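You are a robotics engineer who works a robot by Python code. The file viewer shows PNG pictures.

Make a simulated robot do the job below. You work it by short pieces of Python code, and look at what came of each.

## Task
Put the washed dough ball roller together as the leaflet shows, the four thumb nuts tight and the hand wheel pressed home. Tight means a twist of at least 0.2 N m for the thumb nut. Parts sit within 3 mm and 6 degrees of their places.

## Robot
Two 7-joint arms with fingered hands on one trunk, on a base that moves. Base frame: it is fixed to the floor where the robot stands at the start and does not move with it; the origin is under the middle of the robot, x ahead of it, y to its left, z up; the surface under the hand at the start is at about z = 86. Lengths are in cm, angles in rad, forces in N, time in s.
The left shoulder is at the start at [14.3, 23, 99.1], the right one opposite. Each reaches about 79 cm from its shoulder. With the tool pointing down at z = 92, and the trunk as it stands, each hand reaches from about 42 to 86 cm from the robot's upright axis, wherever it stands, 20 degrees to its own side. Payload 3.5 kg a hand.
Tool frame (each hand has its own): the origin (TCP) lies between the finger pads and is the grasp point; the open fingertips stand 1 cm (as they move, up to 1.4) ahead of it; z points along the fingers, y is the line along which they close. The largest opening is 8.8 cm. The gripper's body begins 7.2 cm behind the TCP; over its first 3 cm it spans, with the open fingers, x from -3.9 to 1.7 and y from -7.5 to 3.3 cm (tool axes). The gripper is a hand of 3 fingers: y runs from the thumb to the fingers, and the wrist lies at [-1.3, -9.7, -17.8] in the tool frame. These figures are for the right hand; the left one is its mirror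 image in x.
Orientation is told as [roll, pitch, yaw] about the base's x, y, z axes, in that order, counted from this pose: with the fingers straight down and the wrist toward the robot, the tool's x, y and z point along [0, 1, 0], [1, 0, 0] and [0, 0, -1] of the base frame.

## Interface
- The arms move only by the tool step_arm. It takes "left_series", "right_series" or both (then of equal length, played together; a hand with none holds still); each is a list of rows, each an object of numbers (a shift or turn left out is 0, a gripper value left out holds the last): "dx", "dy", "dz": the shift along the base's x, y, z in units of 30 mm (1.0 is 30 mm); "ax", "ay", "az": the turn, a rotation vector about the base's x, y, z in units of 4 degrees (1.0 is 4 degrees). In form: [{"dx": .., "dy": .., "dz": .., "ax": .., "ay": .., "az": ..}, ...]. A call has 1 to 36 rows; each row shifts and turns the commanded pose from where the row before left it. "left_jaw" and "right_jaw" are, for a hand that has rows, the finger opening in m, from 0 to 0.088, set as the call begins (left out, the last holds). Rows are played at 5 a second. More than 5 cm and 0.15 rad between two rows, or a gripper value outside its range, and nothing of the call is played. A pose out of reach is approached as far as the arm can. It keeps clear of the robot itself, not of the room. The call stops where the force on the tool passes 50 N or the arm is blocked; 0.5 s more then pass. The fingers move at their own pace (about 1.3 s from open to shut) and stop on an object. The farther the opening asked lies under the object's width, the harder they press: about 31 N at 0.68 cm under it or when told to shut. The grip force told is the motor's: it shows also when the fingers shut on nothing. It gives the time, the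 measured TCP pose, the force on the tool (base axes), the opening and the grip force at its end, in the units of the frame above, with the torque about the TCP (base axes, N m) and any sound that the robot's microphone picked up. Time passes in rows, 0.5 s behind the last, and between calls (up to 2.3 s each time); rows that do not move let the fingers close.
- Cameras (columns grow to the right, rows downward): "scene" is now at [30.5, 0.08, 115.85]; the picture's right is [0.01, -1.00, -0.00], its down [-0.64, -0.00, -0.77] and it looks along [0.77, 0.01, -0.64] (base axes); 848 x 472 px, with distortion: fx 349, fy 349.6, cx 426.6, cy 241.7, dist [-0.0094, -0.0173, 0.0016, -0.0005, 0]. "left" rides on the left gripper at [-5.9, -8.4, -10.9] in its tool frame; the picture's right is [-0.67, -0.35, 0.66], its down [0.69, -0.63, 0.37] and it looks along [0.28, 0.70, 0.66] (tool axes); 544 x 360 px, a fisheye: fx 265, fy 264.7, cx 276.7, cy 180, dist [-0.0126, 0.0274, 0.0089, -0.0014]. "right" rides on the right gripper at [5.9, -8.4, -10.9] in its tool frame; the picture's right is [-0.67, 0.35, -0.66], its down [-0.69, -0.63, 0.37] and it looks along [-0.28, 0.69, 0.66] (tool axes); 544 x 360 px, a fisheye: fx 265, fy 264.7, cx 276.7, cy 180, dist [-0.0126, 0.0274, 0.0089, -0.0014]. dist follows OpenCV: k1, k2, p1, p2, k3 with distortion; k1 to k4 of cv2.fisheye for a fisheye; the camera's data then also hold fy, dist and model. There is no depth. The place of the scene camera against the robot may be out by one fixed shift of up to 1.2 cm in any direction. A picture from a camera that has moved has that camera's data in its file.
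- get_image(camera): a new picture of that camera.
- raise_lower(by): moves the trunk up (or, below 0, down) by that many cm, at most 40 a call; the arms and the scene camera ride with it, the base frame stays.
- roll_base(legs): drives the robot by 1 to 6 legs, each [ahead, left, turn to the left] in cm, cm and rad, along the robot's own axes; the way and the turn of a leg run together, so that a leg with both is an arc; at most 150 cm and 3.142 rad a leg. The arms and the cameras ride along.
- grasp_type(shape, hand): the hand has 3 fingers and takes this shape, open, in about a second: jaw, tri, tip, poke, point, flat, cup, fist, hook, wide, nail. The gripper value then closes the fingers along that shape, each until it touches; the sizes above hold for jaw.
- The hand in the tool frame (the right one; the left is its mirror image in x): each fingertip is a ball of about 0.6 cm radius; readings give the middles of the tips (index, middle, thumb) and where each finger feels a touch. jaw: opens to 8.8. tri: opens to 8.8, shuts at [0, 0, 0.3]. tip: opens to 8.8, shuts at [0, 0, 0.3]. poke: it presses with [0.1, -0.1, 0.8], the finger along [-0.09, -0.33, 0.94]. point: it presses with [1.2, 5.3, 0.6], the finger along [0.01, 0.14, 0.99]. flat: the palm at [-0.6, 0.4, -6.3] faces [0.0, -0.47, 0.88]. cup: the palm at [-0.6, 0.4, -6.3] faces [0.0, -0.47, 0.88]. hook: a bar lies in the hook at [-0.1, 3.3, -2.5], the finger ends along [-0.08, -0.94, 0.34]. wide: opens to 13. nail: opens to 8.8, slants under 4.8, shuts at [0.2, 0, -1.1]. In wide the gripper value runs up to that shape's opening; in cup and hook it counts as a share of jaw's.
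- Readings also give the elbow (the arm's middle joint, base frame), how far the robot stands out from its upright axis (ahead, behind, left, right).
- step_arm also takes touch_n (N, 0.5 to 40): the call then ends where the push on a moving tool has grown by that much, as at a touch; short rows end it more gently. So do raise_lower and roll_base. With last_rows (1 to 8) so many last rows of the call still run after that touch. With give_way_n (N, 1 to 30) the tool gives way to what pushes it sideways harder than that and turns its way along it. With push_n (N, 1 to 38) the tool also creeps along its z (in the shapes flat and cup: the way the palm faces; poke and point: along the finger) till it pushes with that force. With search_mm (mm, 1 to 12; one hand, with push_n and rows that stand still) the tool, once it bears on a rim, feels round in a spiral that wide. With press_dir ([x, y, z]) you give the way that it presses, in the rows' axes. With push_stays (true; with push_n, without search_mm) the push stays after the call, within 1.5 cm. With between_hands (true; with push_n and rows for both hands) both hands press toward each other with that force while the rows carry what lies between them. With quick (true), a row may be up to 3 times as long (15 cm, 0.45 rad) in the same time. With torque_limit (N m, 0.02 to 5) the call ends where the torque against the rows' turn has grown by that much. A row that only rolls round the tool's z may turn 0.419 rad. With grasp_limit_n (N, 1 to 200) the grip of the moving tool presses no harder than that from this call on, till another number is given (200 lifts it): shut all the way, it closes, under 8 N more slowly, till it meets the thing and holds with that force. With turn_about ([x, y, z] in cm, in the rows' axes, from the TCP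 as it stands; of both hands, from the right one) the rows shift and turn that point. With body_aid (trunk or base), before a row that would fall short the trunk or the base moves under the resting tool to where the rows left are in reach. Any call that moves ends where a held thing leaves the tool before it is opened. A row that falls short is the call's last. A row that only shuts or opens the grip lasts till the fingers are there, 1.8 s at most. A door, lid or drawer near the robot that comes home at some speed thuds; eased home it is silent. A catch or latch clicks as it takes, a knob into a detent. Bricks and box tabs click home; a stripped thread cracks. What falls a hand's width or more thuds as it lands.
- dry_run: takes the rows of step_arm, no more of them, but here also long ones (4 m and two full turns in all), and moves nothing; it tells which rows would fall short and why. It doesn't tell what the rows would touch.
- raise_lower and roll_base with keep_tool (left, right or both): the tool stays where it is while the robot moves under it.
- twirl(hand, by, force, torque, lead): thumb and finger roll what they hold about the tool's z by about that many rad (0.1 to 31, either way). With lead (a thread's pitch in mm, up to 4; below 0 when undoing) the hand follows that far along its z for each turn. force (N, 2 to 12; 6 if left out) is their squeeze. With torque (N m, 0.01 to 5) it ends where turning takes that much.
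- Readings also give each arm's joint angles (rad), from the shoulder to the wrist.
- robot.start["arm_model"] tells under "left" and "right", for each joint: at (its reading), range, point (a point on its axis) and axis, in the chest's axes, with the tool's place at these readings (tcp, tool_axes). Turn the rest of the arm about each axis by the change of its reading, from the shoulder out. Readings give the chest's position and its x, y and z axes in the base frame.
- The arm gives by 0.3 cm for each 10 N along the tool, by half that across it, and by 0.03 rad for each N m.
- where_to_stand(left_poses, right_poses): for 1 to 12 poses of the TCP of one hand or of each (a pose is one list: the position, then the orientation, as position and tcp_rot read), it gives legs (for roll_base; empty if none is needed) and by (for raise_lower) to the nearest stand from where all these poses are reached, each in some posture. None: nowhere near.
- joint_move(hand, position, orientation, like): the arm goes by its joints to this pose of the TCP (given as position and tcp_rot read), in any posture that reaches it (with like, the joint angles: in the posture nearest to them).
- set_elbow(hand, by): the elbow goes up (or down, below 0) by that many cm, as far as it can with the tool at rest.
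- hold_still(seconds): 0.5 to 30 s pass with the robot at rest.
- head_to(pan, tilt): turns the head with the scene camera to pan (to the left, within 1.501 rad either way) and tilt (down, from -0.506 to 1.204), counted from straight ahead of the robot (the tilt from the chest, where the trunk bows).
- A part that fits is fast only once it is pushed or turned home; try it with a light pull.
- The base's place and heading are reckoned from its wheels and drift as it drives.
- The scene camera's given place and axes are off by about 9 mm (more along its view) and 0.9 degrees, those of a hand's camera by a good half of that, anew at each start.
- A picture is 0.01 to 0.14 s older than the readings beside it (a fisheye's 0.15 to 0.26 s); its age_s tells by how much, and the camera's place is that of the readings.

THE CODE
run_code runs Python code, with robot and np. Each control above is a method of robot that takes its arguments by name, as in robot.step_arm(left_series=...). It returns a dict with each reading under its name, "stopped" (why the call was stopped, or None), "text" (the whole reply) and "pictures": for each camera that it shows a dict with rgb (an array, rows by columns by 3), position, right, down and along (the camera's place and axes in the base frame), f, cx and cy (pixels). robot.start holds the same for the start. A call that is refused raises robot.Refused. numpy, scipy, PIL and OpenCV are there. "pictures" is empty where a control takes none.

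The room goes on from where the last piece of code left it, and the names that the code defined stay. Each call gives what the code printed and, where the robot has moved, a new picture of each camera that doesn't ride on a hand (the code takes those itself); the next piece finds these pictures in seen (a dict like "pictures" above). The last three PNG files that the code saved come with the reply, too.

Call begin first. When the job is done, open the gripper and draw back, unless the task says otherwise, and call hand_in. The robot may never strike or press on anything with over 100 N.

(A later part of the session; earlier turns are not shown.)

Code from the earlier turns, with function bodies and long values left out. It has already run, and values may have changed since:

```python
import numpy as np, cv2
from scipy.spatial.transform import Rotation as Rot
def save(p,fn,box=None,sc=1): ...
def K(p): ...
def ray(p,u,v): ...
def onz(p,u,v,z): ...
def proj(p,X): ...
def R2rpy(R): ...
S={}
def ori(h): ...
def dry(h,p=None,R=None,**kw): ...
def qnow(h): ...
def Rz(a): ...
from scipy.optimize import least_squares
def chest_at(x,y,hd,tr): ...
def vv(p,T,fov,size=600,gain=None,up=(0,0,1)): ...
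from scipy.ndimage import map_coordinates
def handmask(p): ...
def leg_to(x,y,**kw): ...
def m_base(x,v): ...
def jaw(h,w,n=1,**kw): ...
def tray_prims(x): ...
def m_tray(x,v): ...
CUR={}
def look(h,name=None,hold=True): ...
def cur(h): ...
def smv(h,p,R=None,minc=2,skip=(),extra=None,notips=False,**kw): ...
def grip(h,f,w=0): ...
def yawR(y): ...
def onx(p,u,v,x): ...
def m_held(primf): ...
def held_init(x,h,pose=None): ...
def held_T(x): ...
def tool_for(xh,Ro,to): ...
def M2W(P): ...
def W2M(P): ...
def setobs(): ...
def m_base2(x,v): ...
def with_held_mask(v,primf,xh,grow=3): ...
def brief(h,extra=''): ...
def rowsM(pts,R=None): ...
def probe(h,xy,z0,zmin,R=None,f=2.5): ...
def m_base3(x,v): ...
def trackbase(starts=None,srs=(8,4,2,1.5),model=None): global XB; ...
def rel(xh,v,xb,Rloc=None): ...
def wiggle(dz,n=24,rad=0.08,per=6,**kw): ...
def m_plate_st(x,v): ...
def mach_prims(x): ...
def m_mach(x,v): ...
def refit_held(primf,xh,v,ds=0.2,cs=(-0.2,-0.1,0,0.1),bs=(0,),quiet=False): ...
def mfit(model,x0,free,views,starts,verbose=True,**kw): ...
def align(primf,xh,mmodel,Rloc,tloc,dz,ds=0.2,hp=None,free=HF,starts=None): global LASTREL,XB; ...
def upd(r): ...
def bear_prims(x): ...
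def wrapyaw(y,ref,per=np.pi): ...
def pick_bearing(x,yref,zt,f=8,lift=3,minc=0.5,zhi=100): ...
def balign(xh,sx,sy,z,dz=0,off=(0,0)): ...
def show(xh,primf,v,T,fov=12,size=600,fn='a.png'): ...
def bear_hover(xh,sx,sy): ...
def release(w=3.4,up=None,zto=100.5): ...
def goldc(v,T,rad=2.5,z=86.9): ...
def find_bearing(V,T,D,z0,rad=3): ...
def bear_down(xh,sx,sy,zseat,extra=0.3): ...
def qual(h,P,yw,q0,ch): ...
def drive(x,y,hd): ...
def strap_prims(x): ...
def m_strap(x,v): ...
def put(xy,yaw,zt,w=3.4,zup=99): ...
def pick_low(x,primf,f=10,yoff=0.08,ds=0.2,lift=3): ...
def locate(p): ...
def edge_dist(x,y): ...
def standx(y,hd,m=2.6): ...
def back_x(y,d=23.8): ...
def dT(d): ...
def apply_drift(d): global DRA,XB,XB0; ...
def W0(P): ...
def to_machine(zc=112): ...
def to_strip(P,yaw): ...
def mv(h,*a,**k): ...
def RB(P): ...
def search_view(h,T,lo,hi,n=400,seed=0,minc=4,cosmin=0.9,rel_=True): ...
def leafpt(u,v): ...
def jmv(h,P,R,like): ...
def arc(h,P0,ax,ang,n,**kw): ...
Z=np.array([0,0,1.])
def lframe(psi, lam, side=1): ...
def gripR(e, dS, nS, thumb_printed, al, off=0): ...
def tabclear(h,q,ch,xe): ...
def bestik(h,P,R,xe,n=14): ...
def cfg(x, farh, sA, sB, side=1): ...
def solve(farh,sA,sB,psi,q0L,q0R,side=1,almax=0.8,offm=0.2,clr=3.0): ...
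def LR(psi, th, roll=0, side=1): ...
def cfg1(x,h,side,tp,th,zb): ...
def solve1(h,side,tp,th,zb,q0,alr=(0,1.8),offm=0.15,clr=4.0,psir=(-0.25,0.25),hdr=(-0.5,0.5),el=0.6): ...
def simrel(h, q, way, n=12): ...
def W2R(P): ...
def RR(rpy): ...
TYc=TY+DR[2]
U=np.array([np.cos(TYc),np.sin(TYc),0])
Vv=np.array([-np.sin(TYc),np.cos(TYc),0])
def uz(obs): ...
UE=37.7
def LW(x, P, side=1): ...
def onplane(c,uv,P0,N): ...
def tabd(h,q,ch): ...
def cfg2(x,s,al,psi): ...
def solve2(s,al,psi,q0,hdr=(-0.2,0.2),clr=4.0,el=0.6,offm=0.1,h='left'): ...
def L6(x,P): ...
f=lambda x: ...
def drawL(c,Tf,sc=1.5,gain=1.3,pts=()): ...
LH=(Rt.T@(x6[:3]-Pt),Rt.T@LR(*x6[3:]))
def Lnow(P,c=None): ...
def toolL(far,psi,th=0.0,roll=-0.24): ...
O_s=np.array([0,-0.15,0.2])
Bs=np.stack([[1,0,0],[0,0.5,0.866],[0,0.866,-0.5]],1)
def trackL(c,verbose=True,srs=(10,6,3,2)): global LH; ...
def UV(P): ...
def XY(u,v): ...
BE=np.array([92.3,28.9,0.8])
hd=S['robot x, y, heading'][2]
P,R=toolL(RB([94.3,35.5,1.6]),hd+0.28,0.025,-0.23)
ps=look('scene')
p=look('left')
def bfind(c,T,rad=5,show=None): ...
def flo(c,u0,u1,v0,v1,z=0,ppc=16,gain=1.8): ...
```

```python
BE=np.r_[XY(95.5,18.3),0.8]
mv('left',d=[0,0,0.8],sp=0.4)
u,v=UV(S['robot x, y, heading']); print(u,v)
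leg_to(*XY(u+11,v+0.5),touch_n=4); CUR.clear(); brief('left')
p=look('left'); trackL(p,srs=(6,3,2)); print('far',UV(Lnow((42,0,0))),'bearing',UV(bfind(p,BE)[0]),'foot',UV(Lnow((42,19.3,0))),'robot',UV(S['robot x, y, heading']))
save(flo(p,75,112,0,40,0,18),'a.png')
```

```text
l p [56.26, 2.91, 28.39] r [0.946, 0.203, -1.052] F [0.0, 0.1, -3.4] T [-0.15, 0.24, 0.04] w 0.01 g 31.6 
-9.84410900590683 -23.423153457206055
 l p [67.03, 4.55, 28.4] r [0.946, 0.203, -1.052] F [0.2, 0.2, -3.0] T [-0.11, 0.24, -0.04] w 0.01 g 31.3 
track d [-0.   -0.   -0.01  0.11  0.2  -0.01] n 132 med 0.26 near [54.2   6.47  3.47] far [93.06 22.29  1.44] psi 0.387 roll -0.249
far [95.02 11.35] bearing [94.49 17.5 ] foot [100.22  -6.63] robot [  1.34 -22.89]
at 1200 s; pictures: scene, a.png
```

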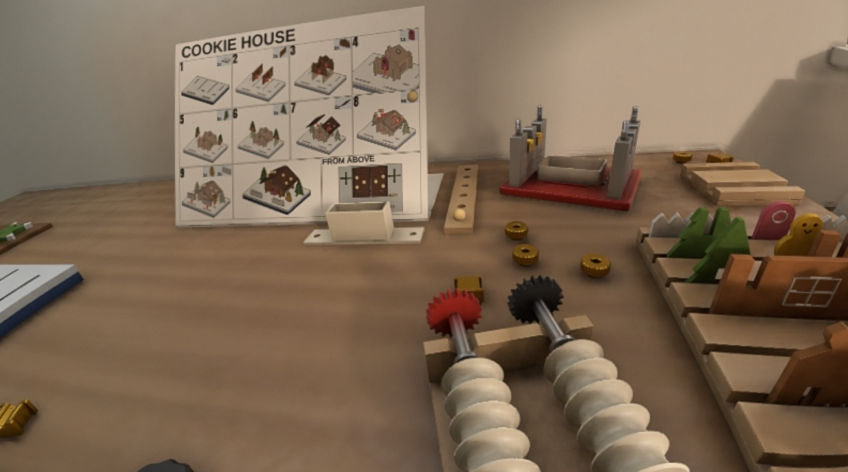

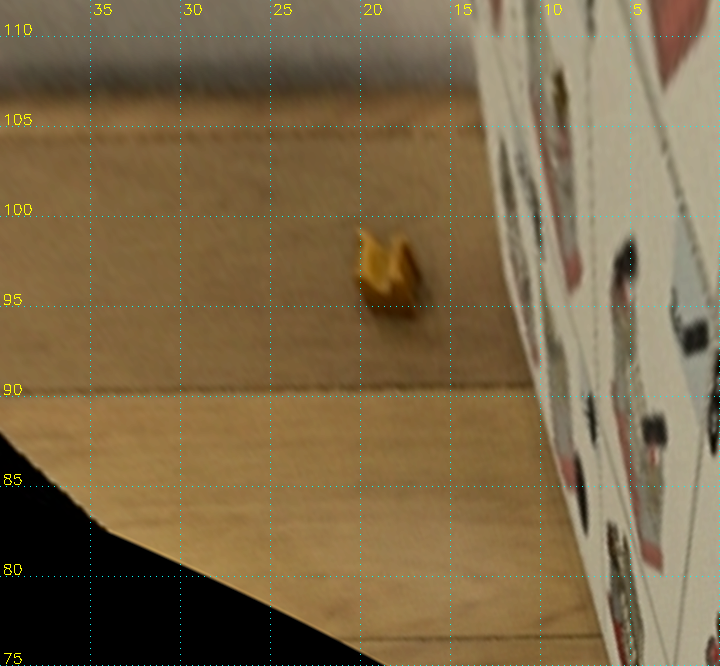

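```python
u,v=UV(S['robot x, y, heading'])
leg_to(*XY(u+5.0,v+1.5),touch_n=3); CUR.clear(); brief('left')
def status(show=True,srs=(6,3,2),rad=5):
    global p,BE
    p=look('left'); trackL(p,verbose=False,srs=srs); M=p['Rt']@LH[1]
    b=bfind(p,BE,rad)[0]; BE=b+U*0.7; 
    far=Lnow((42,0,0),p); near=Lnow((0,0,0),p); e=(far-near)/42; n=np.array([-e[1],e[0],0])
    print('far',UV(far),'z %.2f'%far[2],'nearz %.2f'%near[2],'psi %.3f'%(np.arctan2(e[1],e[0])-TYc),'roll %.2f'%(-np.arcsin(M[2,1])),'| bearing',UV(BE),'from far end %.1f'%((far-BE)@e),'gap %.1f'%((BE-far)@n),'| robot',UV(S['robot x, y, heading']),'T',S['left_ft_torque'])
    if show:
        ub,vb=UV(BE); save(np.hstack([flo(p,ub-20,ub+15,vb-15,vb+15,0,20)[:700],cv2.resize(drawL(p,lambda P:Lnow(P,p),2,pts=[BE]),(1058,700))][:2]) if False else flo(p,ub-20,ub+15,vb-15,vb+15,0,20),'a.png'); save(drawL(p,lambda P:Lnow(P,p),1.6,pts=[BE]),'b.png')
status(False)
hd=S['robot x, y, heading'][2]
far=Lnow((42,0,0),p); M=p['Rt']@LH[1]; psi=np.arctan2(M[1,0],M[0,0]); roll=-np.arcsin(M[2,1])
P,R=toolL([far[0],far[1],0.45],psi,0.02,roll); print(W2R(P),dry('left',P,R).split('\n')[0])
mv('left',P,R,sp=0.4,asp=0.02,touch_n=3); upd(robot.hold_still(seconds=1.0)); print(S['left_mean force'])
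status()
```

```text
l p [71.66, 6.54, 28.42] r [0.946, 0.203, -1.05] F [-0.1, -0.4, -3.7] T [-0.14, 0.21, 0.02] w 0.01 g 30.8 
far [99.75 12.76] z 1.14 nearz 4.13 psi 0.273 roll -0.21 | bearing [95.18 17.74] from far end 3.0 gap 6.0 | robot [  6.18 -21.17] T [-0.12, 0.26, 0.02]
[64.54 18.77 26.07] every row is in reach
 l p [70.59, 5.98, 25.96] r [0.993, 0.194, -1.043] F [0.6, 0.1, -2.3] T [-0.1, 0.2, 0.01] w 0.01 g 31.1 
[-0.02, 0.17, -2.78]
far [99.38 12.71] z -0.19 nearz 1.13 psi 0.264 roll -0.21 | bearing [95.24 17.74] from far end 2.7 gap 5.9 | robot [  6.18 -21.17] T [-0.09, 0.23, 0.03]
at 1205 s; pictures: scene, a.png, b.png
```

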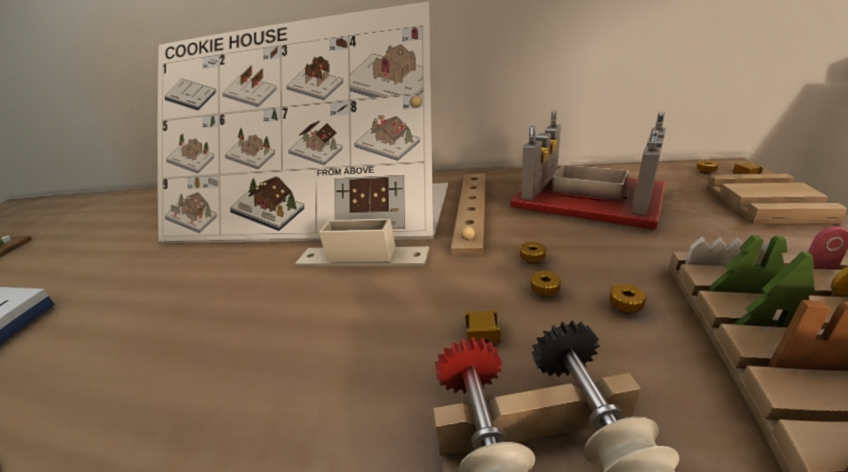

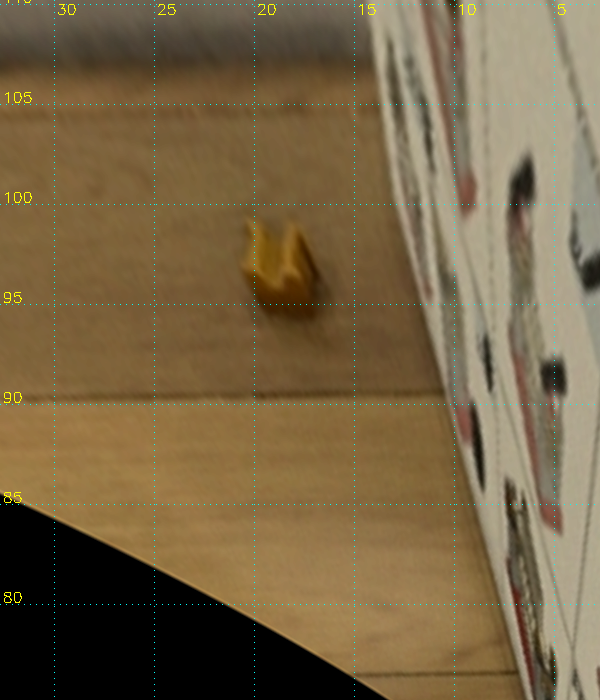

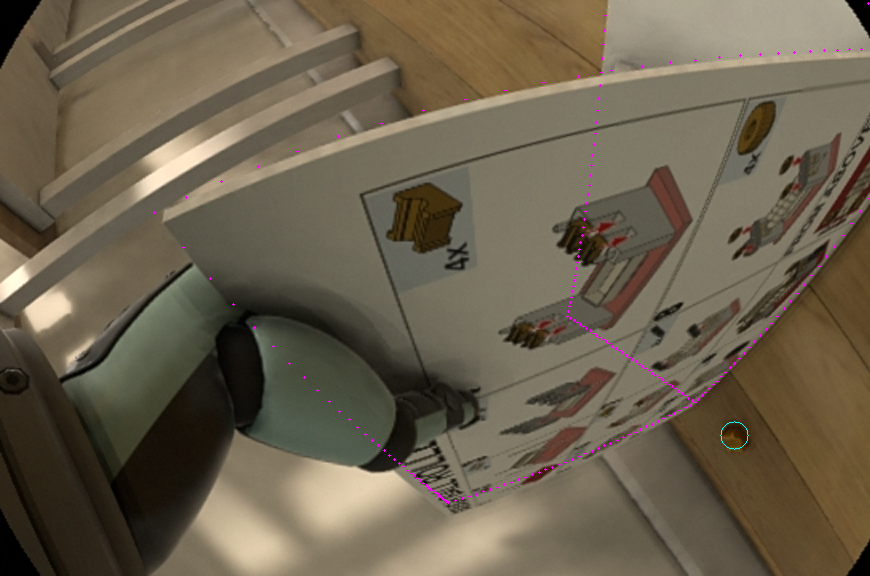

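```python
def cornerfit(c,pts):
    global LH
    def W(z,P):
        Q=Rot.from_rotvec(z[:3]).as_matrix(); return c['tcp']+((LH[0]+np.array(P)@LH[1].T)@Q.T+z[3:])@c['Rt'].T
    r=least_squares(lambda z:np.r_[np.concatenate([proj(c,W(z,P))[0]-uv for P,uv in pts]),z[3:]*2,z[:3]*10],np.zeros(6)); z=r.x
    Q=Rot.from_rotvec(z[:3]).as_matrix(); LH=(Q@LH[0]+z[3:],Q@LH[1]); print(r.fun.round(1))
cornerfit(p,[((0,14.95,26.35),(164/1.6,222/1.6)),((42,14.95,26.35),(455/1.6,514/1.6)),((42,-0.15,0.2),(697/1.6,399/1.6))])
trackL(p,srs=(3,2)); g=-LH[0]@LH[1]; print('grip in leaflet',g,'sheet coords',(g-O_s)@Bs)
save(drawL(p,lambda P:Lnow(P,p),2.4,pts=[BE]),'a.png'); print(UV(Lnow((42,0,0),p)),UV(Lnow((42,19.3,0),p)))
```

```text
[-0.1 -0.   0.6 -0.3 -0.5  0.4 -0.2 -0.2  0.6 -0.  -0.1 -0.7]
track d [ 0.02 -0.    0.01  0.54  0.63  0.05] n 122 med 0.66 near [59.15  7.02  1.04] far [97.36 24.39 -0.43] psi 0.427 roll -0.248
grip in leaflet [ 9.04 11.67 23.14] sheet coords [ 9.04 25.77 -1.23]
[99.53 12.89] [105.4   -4.88]
at 1205 s; pictures: a.png
```

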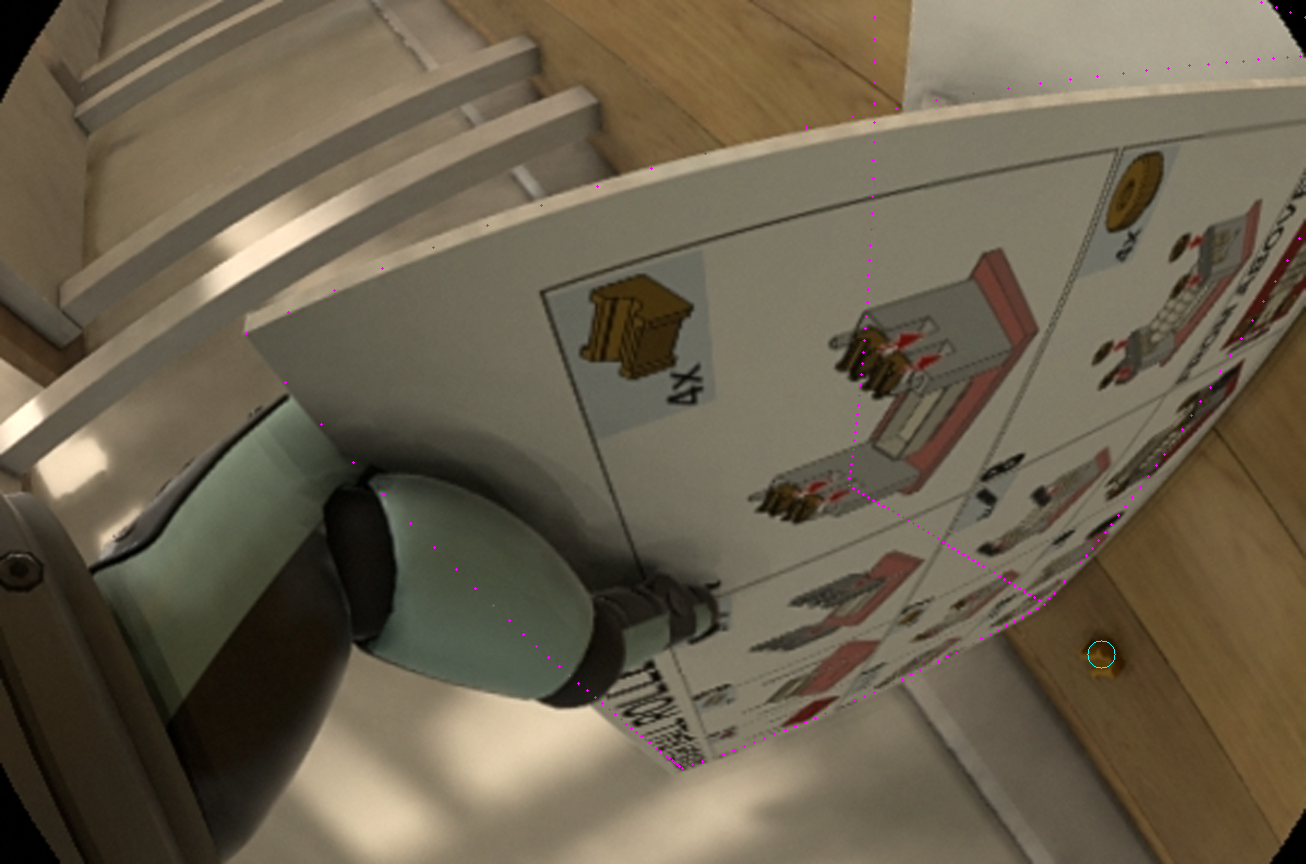

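```python
def SB(P): return O_s+np.array(P,float)@Bs.T
def Wz(c,z,P):
    Q=Rot.from_rotvec(z[:3]).as_matrix(); return c['tcp']+((LH[0]+np.array(P)@LH[1].T)@Q.T+z[3:])@c['Rt'].T
def setz(z):
    global LH
    Q=Rot.from_rotvec(z[:3]).as_matrix(); LH=(Q@LH[0]+z[3:],Q@LH[1])
sc=2.4; cv=lambda a:(np.array(a,float)+0.5)/sc-0.5
ptsM=[(SB((0,30.2,0)),cv((247,334))),(SB((42,30.2,0)),cv((683,773)))]
lines=[((SB((0,0,0)),SB((0,30,0))),[cv(a) for a in((420,262),(640,186),(900,124),(1100,97),(1290,92))]),
       ((SB((0,0,0)),SB((42,0,0))),[cv(a) for a in((1300,346),(1200,449),(1100,548))]),
       ((SB((42,0,0)),SB((42,30,0))),[cv(a) for a in((800,733),(905,680),(1000,628))]),
       ((SB((0,30.2,0)),SB((42,30.2,0))),[cv(a) for a in((300,407),(598,712))]),
       ((np.array([0,19.3,.3]),np.array([42,19.3,.3])),[cv(a) for a in((906,100),(911,10))])]
def f(z):
    o=[proj(p,Wz(p,z,P))[0]-uv for P,uv in ptsM]
    for (a,b),us in lines:
        A,B=Wz(p,z,a)-p['position'],Wz(p,z,b)-p['position']; n=np.cross(A,B); n/=np.linalg.norm(n)
        o.append([ray(p,*u)@n*265 for u in us])
    th=p['tcp']+p['Rt']@[0,-0.4,0.2]; O=Wz(p,z,SB((0,0,0))); N=Wz(p,z,SB((0,0,1)))-O
    o.append([(th-O)@N*5]); return np.concatenate(o)
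r=least_squares(f,np.zeros(6)); setz(r.x); print(r.fun.round(1))
g=-LH[0]@LH[1]; print('sheet coords of TCP',(g-O_s)@Bs, Lnow((42,0,0),p),Lnow((0,0,0),p),UV(Lnow((42,0,0),p)),UV(Lnow((42,19.3,0),p)))
def hp(c):
    g=np.log(cv2.cvtColor(c['rgb'],cv2.COLOR_RGB2GRAY).astype('f4')+8); return g
def setref(c):
    global REF
    A,B=np.meshgrid(np.r_[np.arange(0.3,12,0.1),np.arange(12,41,0.25)],np.arange(0.6,29.6,0.12)); Pb=SB(np.c_[A.ravel(),B.ravel(),0*A.ravel()])
    uv=proj(c,Lnow(Pb,c)); m=cv2.erode(handmask(c).astype('u1'),np.ones((21,21)))>0
    okm=(uv[:,0]>8)&(uv[:,0]<535)&(uv[:,1]>8)&(uv[:,1]<351); okm[okm]=m[np.round(uv[okm,1]).astype(int),np.round(uv[okm,0]).astype(int)]
    Pb=Pb[okm];uv=uv[okm]; _,i=np.unique(np.round(uv/1.5).astype(int),axis=0,return_index=True); REF=(Pb[i],uv[i],hp(c)); print(len(i))
def bp(g,s): return cv2.GaussianBlur(g,(0,0),s)-cv2.GaussianBlur(g,(0,0),2.5*s+1)
def trackL(c,verbose=True,srs=None):
    Pb,uv0,g0=REF; g=hp(c); z=np.zeros(6)
    for s in (4,2,1):
        a=map_coordinates(bp(g0,s),uv0.T[::-1],order=1); im=bp(g,s)
        def f(z):
            uv=proj(c,Wz(c,z,Pb)); O=Wz(c,z,SB((0,0,0))); N=Wz(c,z,SB((0,0,1)))-O
            return np.r_[map_coordinates(im,uv.T[::-1],order=1,mode='nearest')-a,(c['tcp']+c['Rt']@[0,-0.4,0.2]-O)@N*0.5]
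        r=least_squares(f,z,x_scale=[.01,.01,.01,.1,.1,.1],diff_step=None,loss='soft_l1',f_scale=0.05,max_nfev=15); z=r.x
    setz(z); g=-LH[0]@LH[1]; print('track',z,'res %.2f'%(np.std(r.fun)/np.std(a)),'TCP on sheet',(g-O_s)@Bs)
setref(p); save(drawL(p,lambda P:Lnow(P,p),2.4,pts=[BE]),'a.png')
```

```text
[-1.   0.5 -1.7  0.6 -0.7  0.3  1.3  1.  -2.5 -4.6 -0.2  2.  -1.6  0.7  1.7  0.7  1.3  0.8  2.1  1.1]
sheet coords of TCP [10.26 26.87  0.63] [97.17 24.33 -0.23] [58.07  8.98  0.13] [99.34 12.85] [104.13  -5.16]
15699
at 1205 s; pictures: a.png
```

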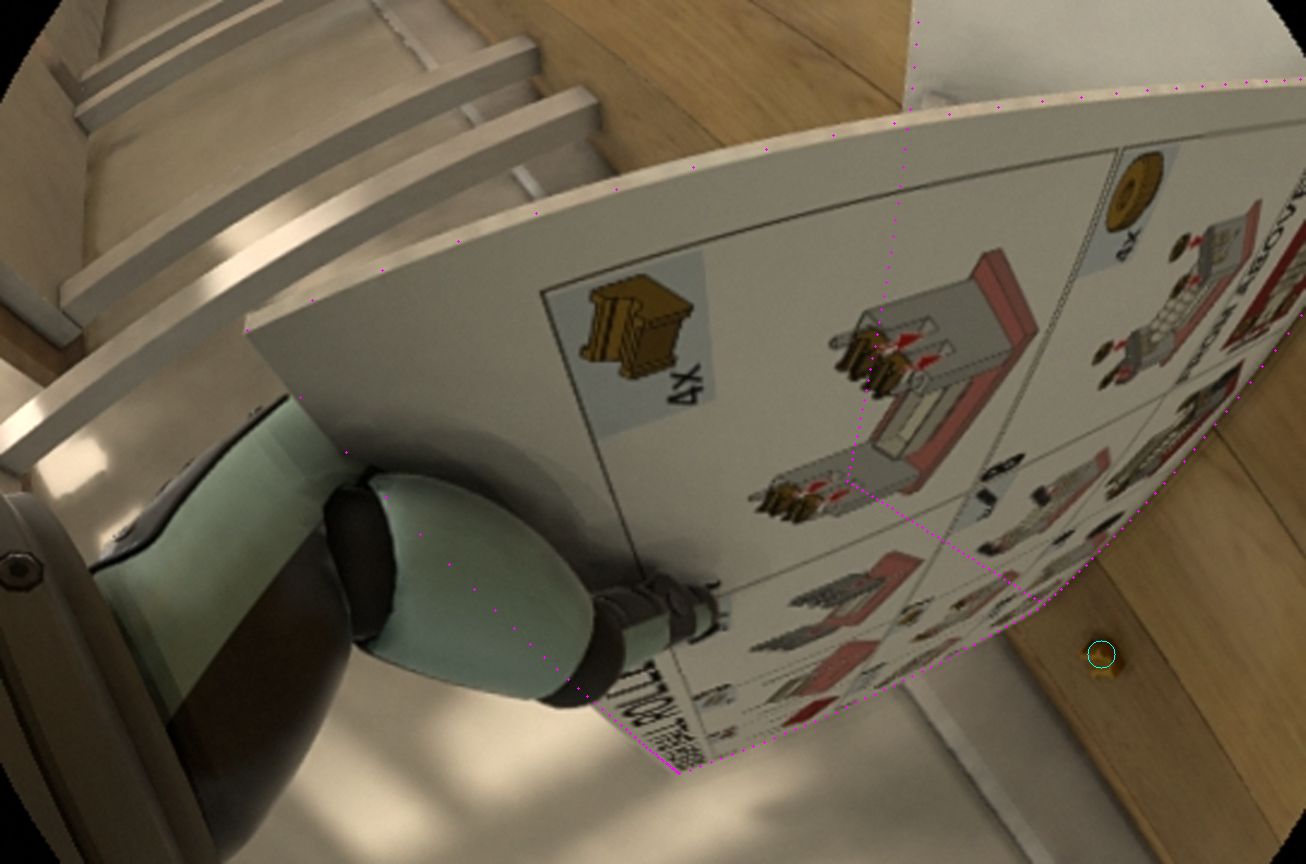

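```python
def meanFT(h,n=4,dt=0.5):
    F=[];T=[]
    for i in range(n): upd(robot.hold_still(seconds=dt)); F.append(S[h+'_mean force']);T.append(S[h+'_ft_torque'])
    return np.mean(F,0),np.mean(T,0)
for k in range(6):
    F,T=meanFT('left',3); print(cur('left')[0][2].round(2),F,T)
    if F[2]>-2.1: break
    mv('left',d=[0,0,-0.25],sp=0.25,quiet=True)
status()
```

```text
26.0 [ 0.11 -0.07 -2.71] [-0.1   0.24 -0.01]
25.75 [ 0.94 -0.25 -0.16] [-0.09  0.25  0.04]
track [ 0.    0.    0.01  0.03 -0.   -0.01] res 0.10 TCP on sheet [10.25 26.85  0.63]
far [99.56 12.93] z -0.29 nearz -0.10 psi 0.255 roll -0.26 | bearing [95.3  17.73] from far end 2.9 gap 5.7 | robot [  6.18 -21.17] T [-0.07, 0.2, 0.01]
at 1210 s; pictures: scene, a.png, b.png
```

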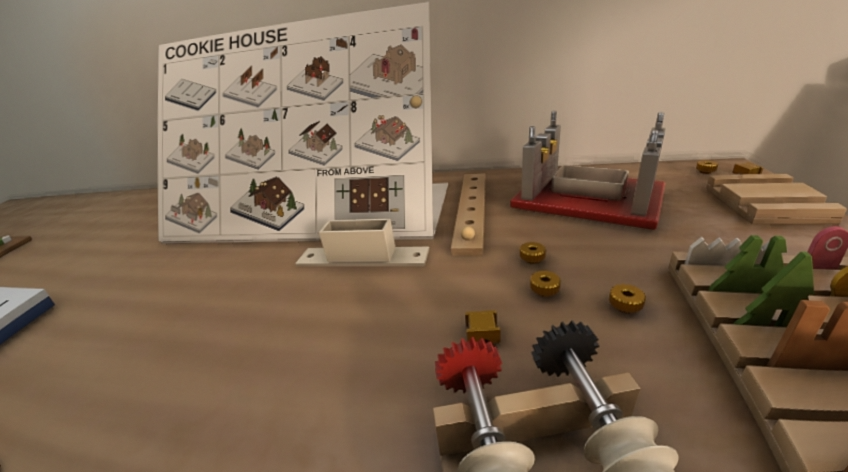

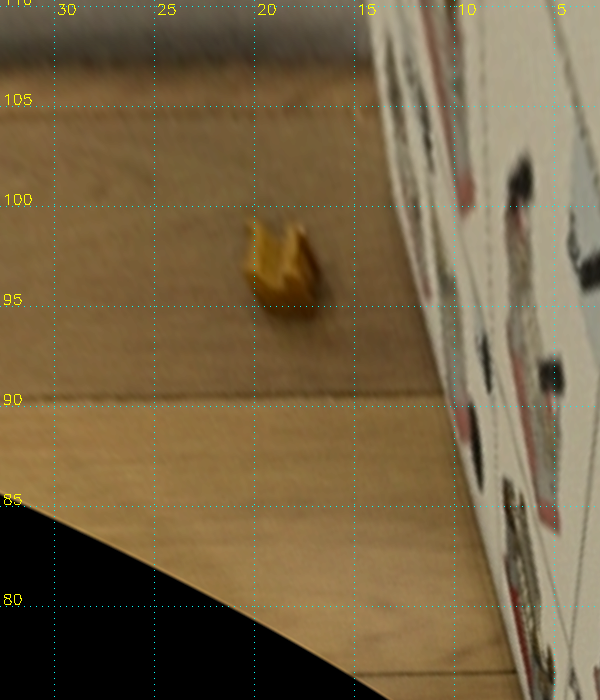

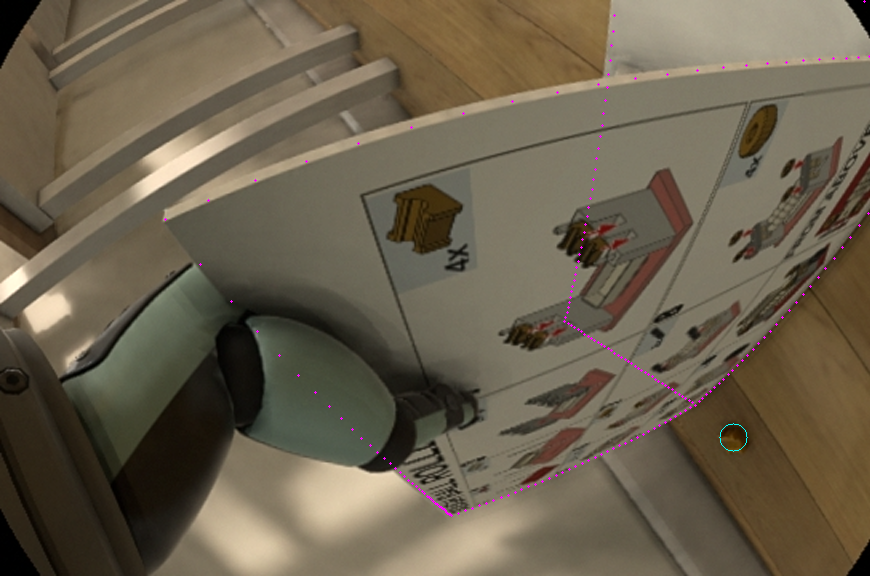

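```python
mv('left',d=[0,0,0.6],sp=0.3,quiet=True)
mv('left',d=U*1.2+Vv*0.3,sp=0.3,touch_n=3)
def sweep(L,extra=0.0):
    M=ori('left')@LH[1]; psi=np.arctan2(M[1,0],M[0,0])+extra; bx,by,_=S['robot x, y, heading']
    leg_to(bx-L*np.sin(psi),by+L*np.cos(psi),touch_n=4); CUR.clear()
sweep(8.5); status()
```

```text
l p [71.7, 6.43, 26.33] r [1.0, 0.194, -1.043] F [-0.5, 0.4, -2.3] T [-0.1, 0.29, 0.02] w 0.01 g 31.2 
track [-0.01 -0.01 -0.02 -0.04  0.    0.02] res 0.13 TCP on sheet [10.26 26.89  0.62]
far [98.55 20.91] z -0.10 nearz 0.17 psi 0.260 roll -0.28 | bearing [94.14 21.09] from far end 4.2 gap 1.3 | robot [  4.19 -13.09] T [-0.13, 0.27, -0.02]
at 1215 s; pictures: scene, a.png, b.png
```

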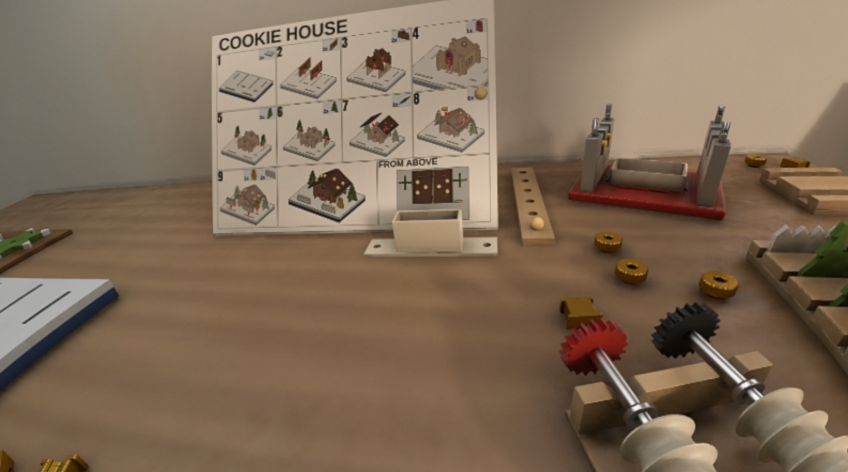

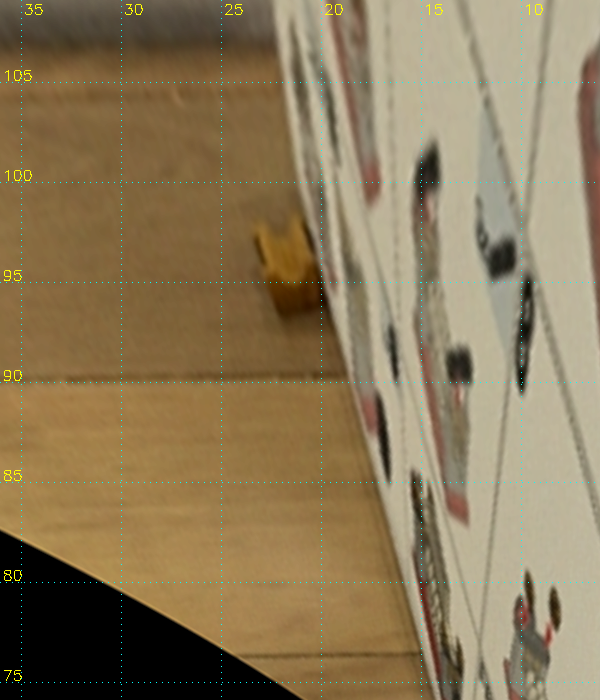

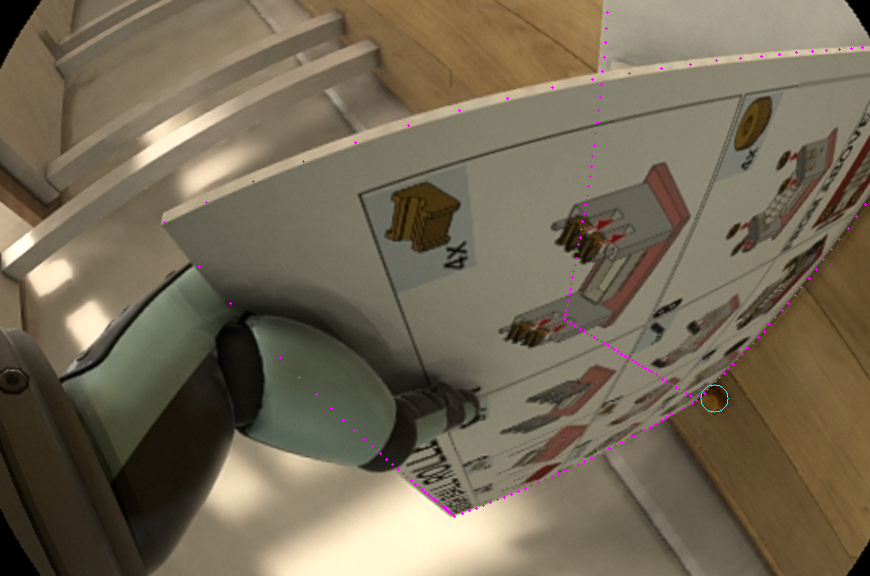

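```python
def sweep(L,extra=0.0):
    global BE
    M=ori('left')@LH[1]; psi=np.arctan2(M[1,0],M[0,0])+extra; bx,by,_=S['robot x, y, heading']
    d=np.array([-L*np.sin(psi),L*np.cos(psi),0]); leg_to(bx+d[0],by+d[1],touch_n=4); CUR.clear(); BE=BE+d
mv('left',d=[0,0,0.2],sp=0.2,quiet=True)
sweep(10,0.2); status(rad=4)
```

```text
track [-0.   -0.   -0.   -0.01  0.    0.  ] res 0.13 TCP on sheet [10.26 26.9   0.62]
far [94.2  29.87] z 0.08 nearz 0.42 psi 0.259 roll -0.28 | bearing [90.7  30.24] from far end 3.3 gap 1.3 | robot [-0.24 -4.23] T [-0.14, 0.31, -0.02]
at 1219 s; pictures: scene, a.png, b.png
```

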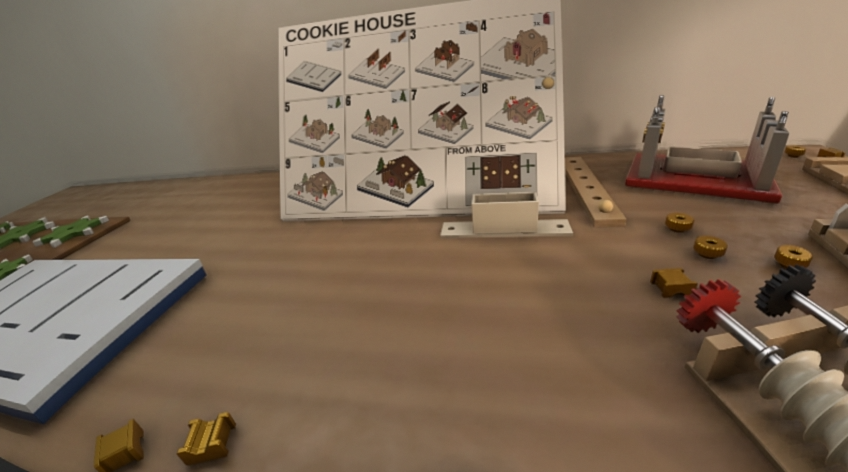

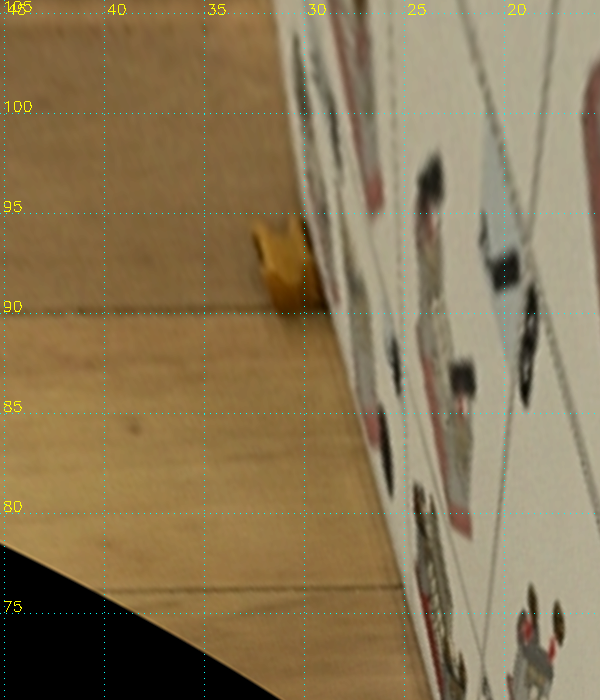

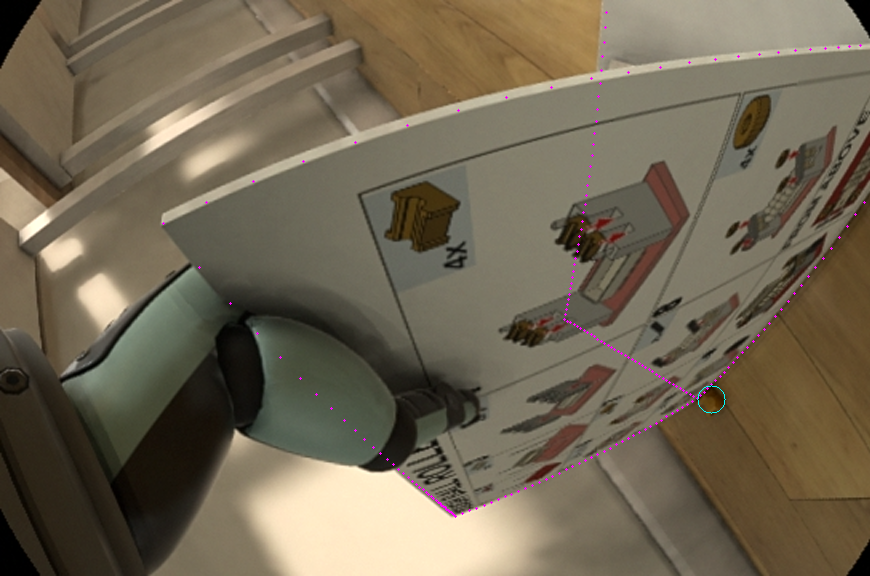

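```python
def reblade(psi,fe,hand=(65,22),gap=2.2,zf=0.2,side=4.5):
    global BE
    hd=S['robot x, y, heading'][2]; e=np.array([np.cos(psi+TYc),np.sin(psi+TYc),0]); n=np.array([-e[1],e[0],0])
    far=BE+e*fe-n*gap; far[2]=zf; P,R=toolL(far,psi+TYc,0.005,-0.27)
    base=P-Rz(hd)@[hand[0],hand[1],0]; ub,vb=UV(base); u0,v0=UV(S['robot x, y, heading'])
    foot=far+LR(psi+TYc,0,-0.27)@[0,19.3,0]
    print('base',ub,vb,'far',UV(far),'foot',UV(foot))
    assert ub<7.8 and UV(foot)[0]<105.8
    leg_to(*XY(u0,vb-side),touch_n=4); CUR.clear()
    Pn=RB([hand[0],hand[1],P[2]+0.3]); t=dry('left',Pn,R); assert t.startswith('every'),t
    mv('left',Pn,R,sp=0.8,asp=0.03,touch_n=4); print(qnow('left'),'table clr',tabd('left',qnow('left'),chest_at(ub-UE,0,hd-TYc,0.3)).min())
    assert tabd('left',qnow('left'),chest_at(ub-UE,0,hd-TYc,0.3)).min()>2.5
    leg_to(*XY(ub,vb-side),touch_n=3); CUR.clear(); status(False,rad=4)
    leg_to(*XY(ub,vb),touch_n=3); CUR.clear(); status(rad=4)
reblade(0.52,4.6)
```

```text
base 6.8474836166972 -13.122130119804956 far [95.78 30.62] foot [105.03  14.47]
 l p [63.44, 11.78, 26.53] r [1.001, 0.202, -0.783] F [0.4, 1.3, -2.7] T [-0.17, 0.23, 0.0] w 0.01 g 30.9 
[ 0.88 -0.1   0.57  0.67 -0.57  0.12 -1.23] table clr 5.025077373872911
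track [ 0.   -0.    0.02 -0.03  0.    0.02] res 0.12 TCP on sheet [10.26 26.94  0.62]
far [95.3  26.29] z 0.25 nearz 0.80 psi 0.513 roll -0.25 | bearing [90.9  29.63] from far end 2.2 gap 5.1 | robot [  6.89 -17.29] T [-0.18, 0.2, 0.04]
track [-0. -0. -0. -0. -0.  0.] res 0.12 TCP on sheet [10.26 26.94  0.62]
far [95.36 30.34] z 0.21 nearz 0.75 psi 0.515 roll -0.26 | bearing [90.68 29.98] from far end 4.3 gap 2.0 | robot [  6.69 -13.4 ] T [-0.14, 0.21, 0.0]
at 1229 s; pictures: scene, a.png, b.png
```

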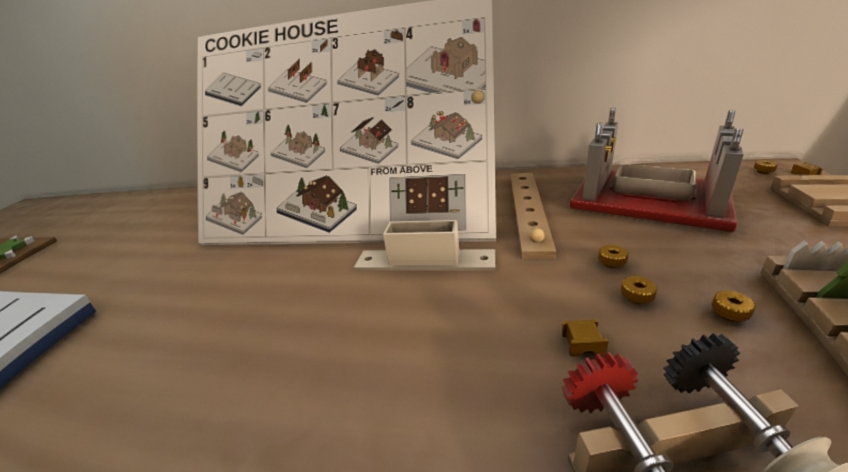

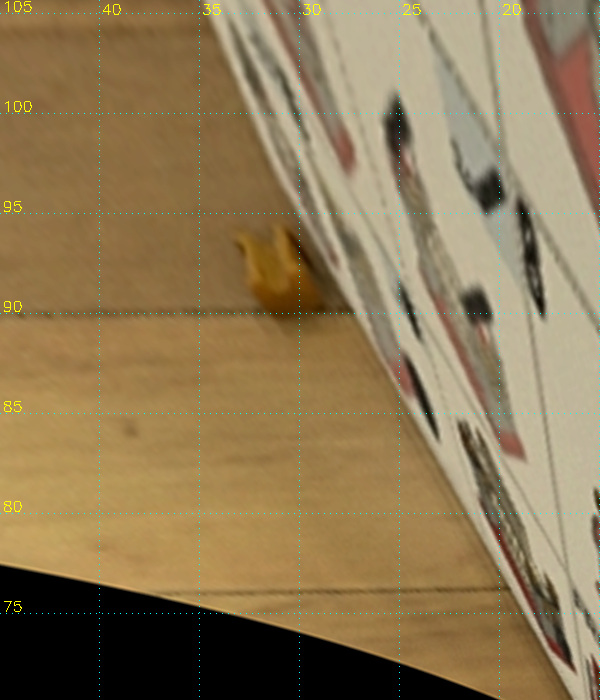

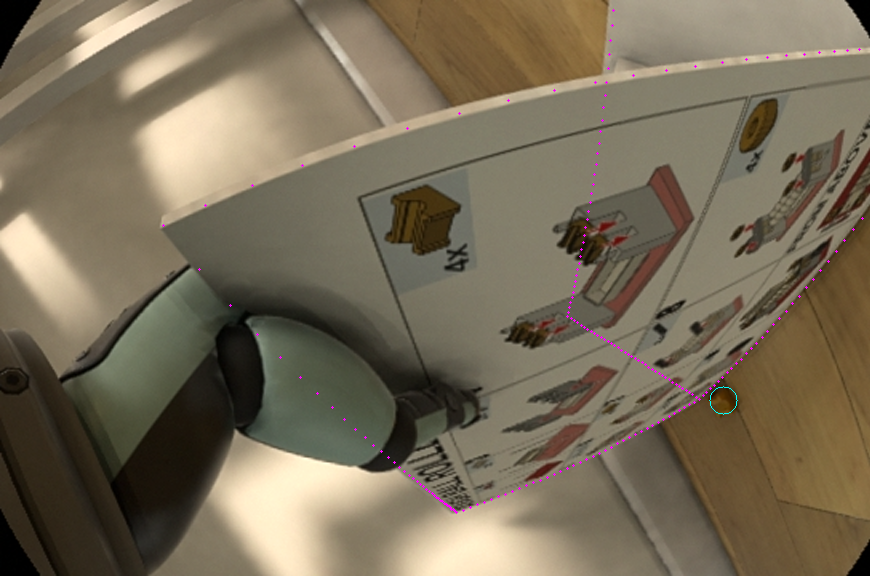

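```python
sweep(9,0.05); BE-=np.array([-0.4,0.6,0]); status(False,rad=4)
sweep(11,0.1); status(rad=4)
```

```text
track [-0.   -0.   -0.02 -0.   -0.   -0.  ] res 0.13 TCP on sheet [10.26 26.94  0.62]
far [90.55 37.79] z -0.04 nearz 0.50 psi 0.519 roll -0.27 | bearing [86.5  36.62] from far end 4.1 gap 1.0 | robot [ 1.75 -5.91] T [-0.2, 0.19, -0.04]
track [-0.   -0.   -0.02 -0.01 -0.01 -0.01] res 0.13 TCP on sheet [10.27 26.95  0.63]
far [84.13 46.6 ] z -0.28 nearz 0.29 psi 0.529 roll -0.29 | bearing [80.76 45.84] from far end 3.3 gap 1.0 | robot [-4.27  3.42] T [-0.23, 0.21, -0.05]
at 1235 s; pictures: scene, a.png, b.png
```

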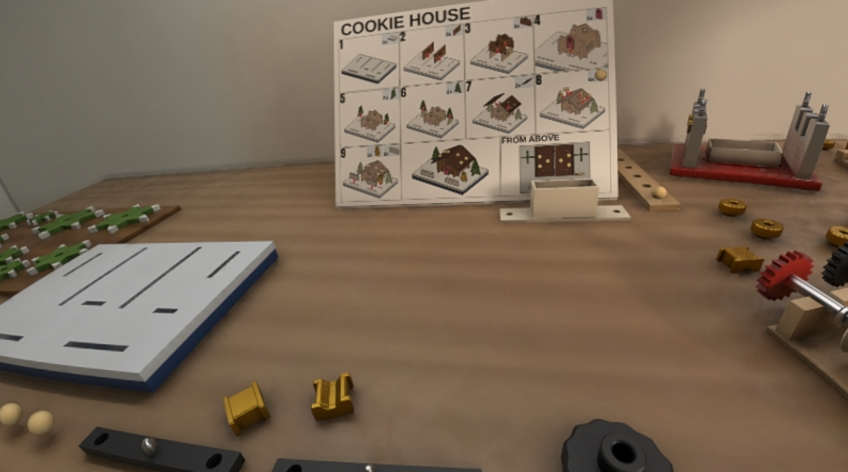

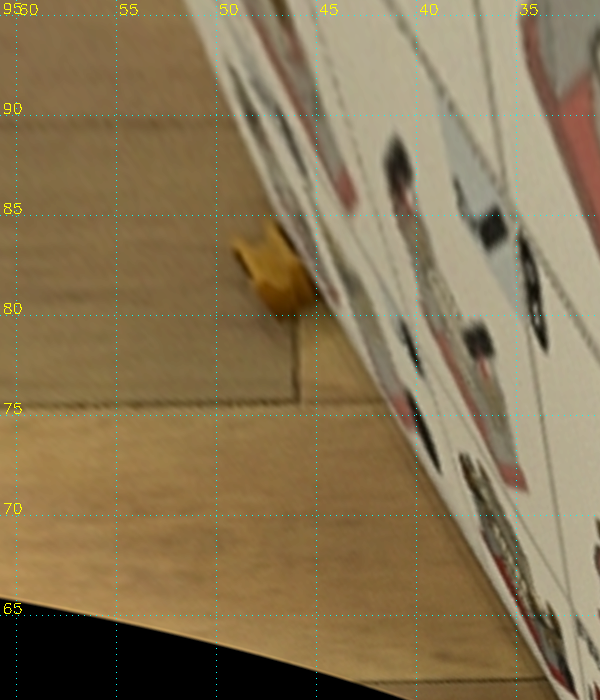

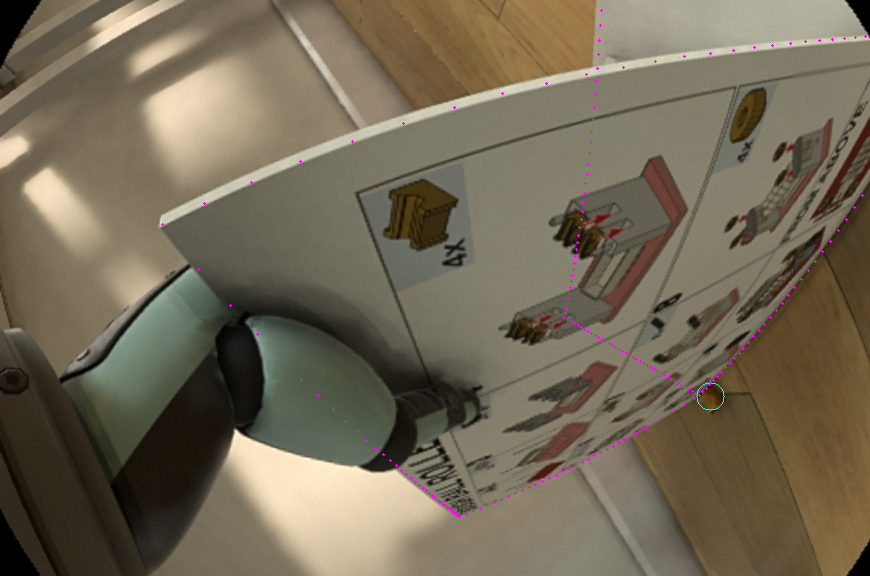

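```python
mv('left',d=[0,0,0.3],sp=0.3,quiet=True)
psi=0.88; fe=5.0
reblade(psi,fe,hand=(64,28),zf=0.3,side=fe*np.sin(psi)-2.2*np.cos(psi)+5)
sweep(12,0.0); BE-=np.array([-0.7,0.6,0]); status(rad=4)
```

```text
base 6.9703614631436865 -8.460058393248492 far [85.64 48.29] foot [99.98 36.44]
 l p [57.62, 18.52, 26.71] r [1.018, 0.215, -0.433] F [0.4, 0.0, -2.4] T [-0.23, 0.15, -0.01] w 0.01 g 30.8 
[ 1.05 -0.16  1.15  0.58 -0.21  0.29 -1.97] table clr 3.3093380848176945
track [ 0.   -0.    0.02 -0.04  0.02  0.03] res 0.14 TCP on sheet [10.26 27.    0.62]
far [85.42 40.72] z 0.38 nearz 0.73 psi 0.867 roll -0.25 | bearing [81.15 45.31] from far end -0.7 gap 6.2 | robot [  6.76 -16.21] T [-0.23, 0.14, -0.03]
track [-0. -0. -0. -0. -0.  0.] res 0.13 TCP on sheet [10.26 27.    0.62]
far [85.87 48.23] z 0.39 nearz 0.73 psi 0.867 roll -0.26 | bearing [81.3  45.37] from far end 5.1 gap 1.6 | robot [ 7.32 -8.42] T [-0.27, 0.16, 0.02]
track [-0.   -0.   -0.01 -0.01  0.    0.  ] res 0.13 TCP on sheet [10.26 27.01  0.62]
far [76.87 55.84] z 0.27 nearz 0.66 psi 0.869 roll -0.27 | bearing [72.86 52.36] from far end 5.3 gap 0.8 | robot [-1.98 -0.35] T [-0.25, 0.08, -0.05]
at 1254 s; pictures: scene, a.png, b.png
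```

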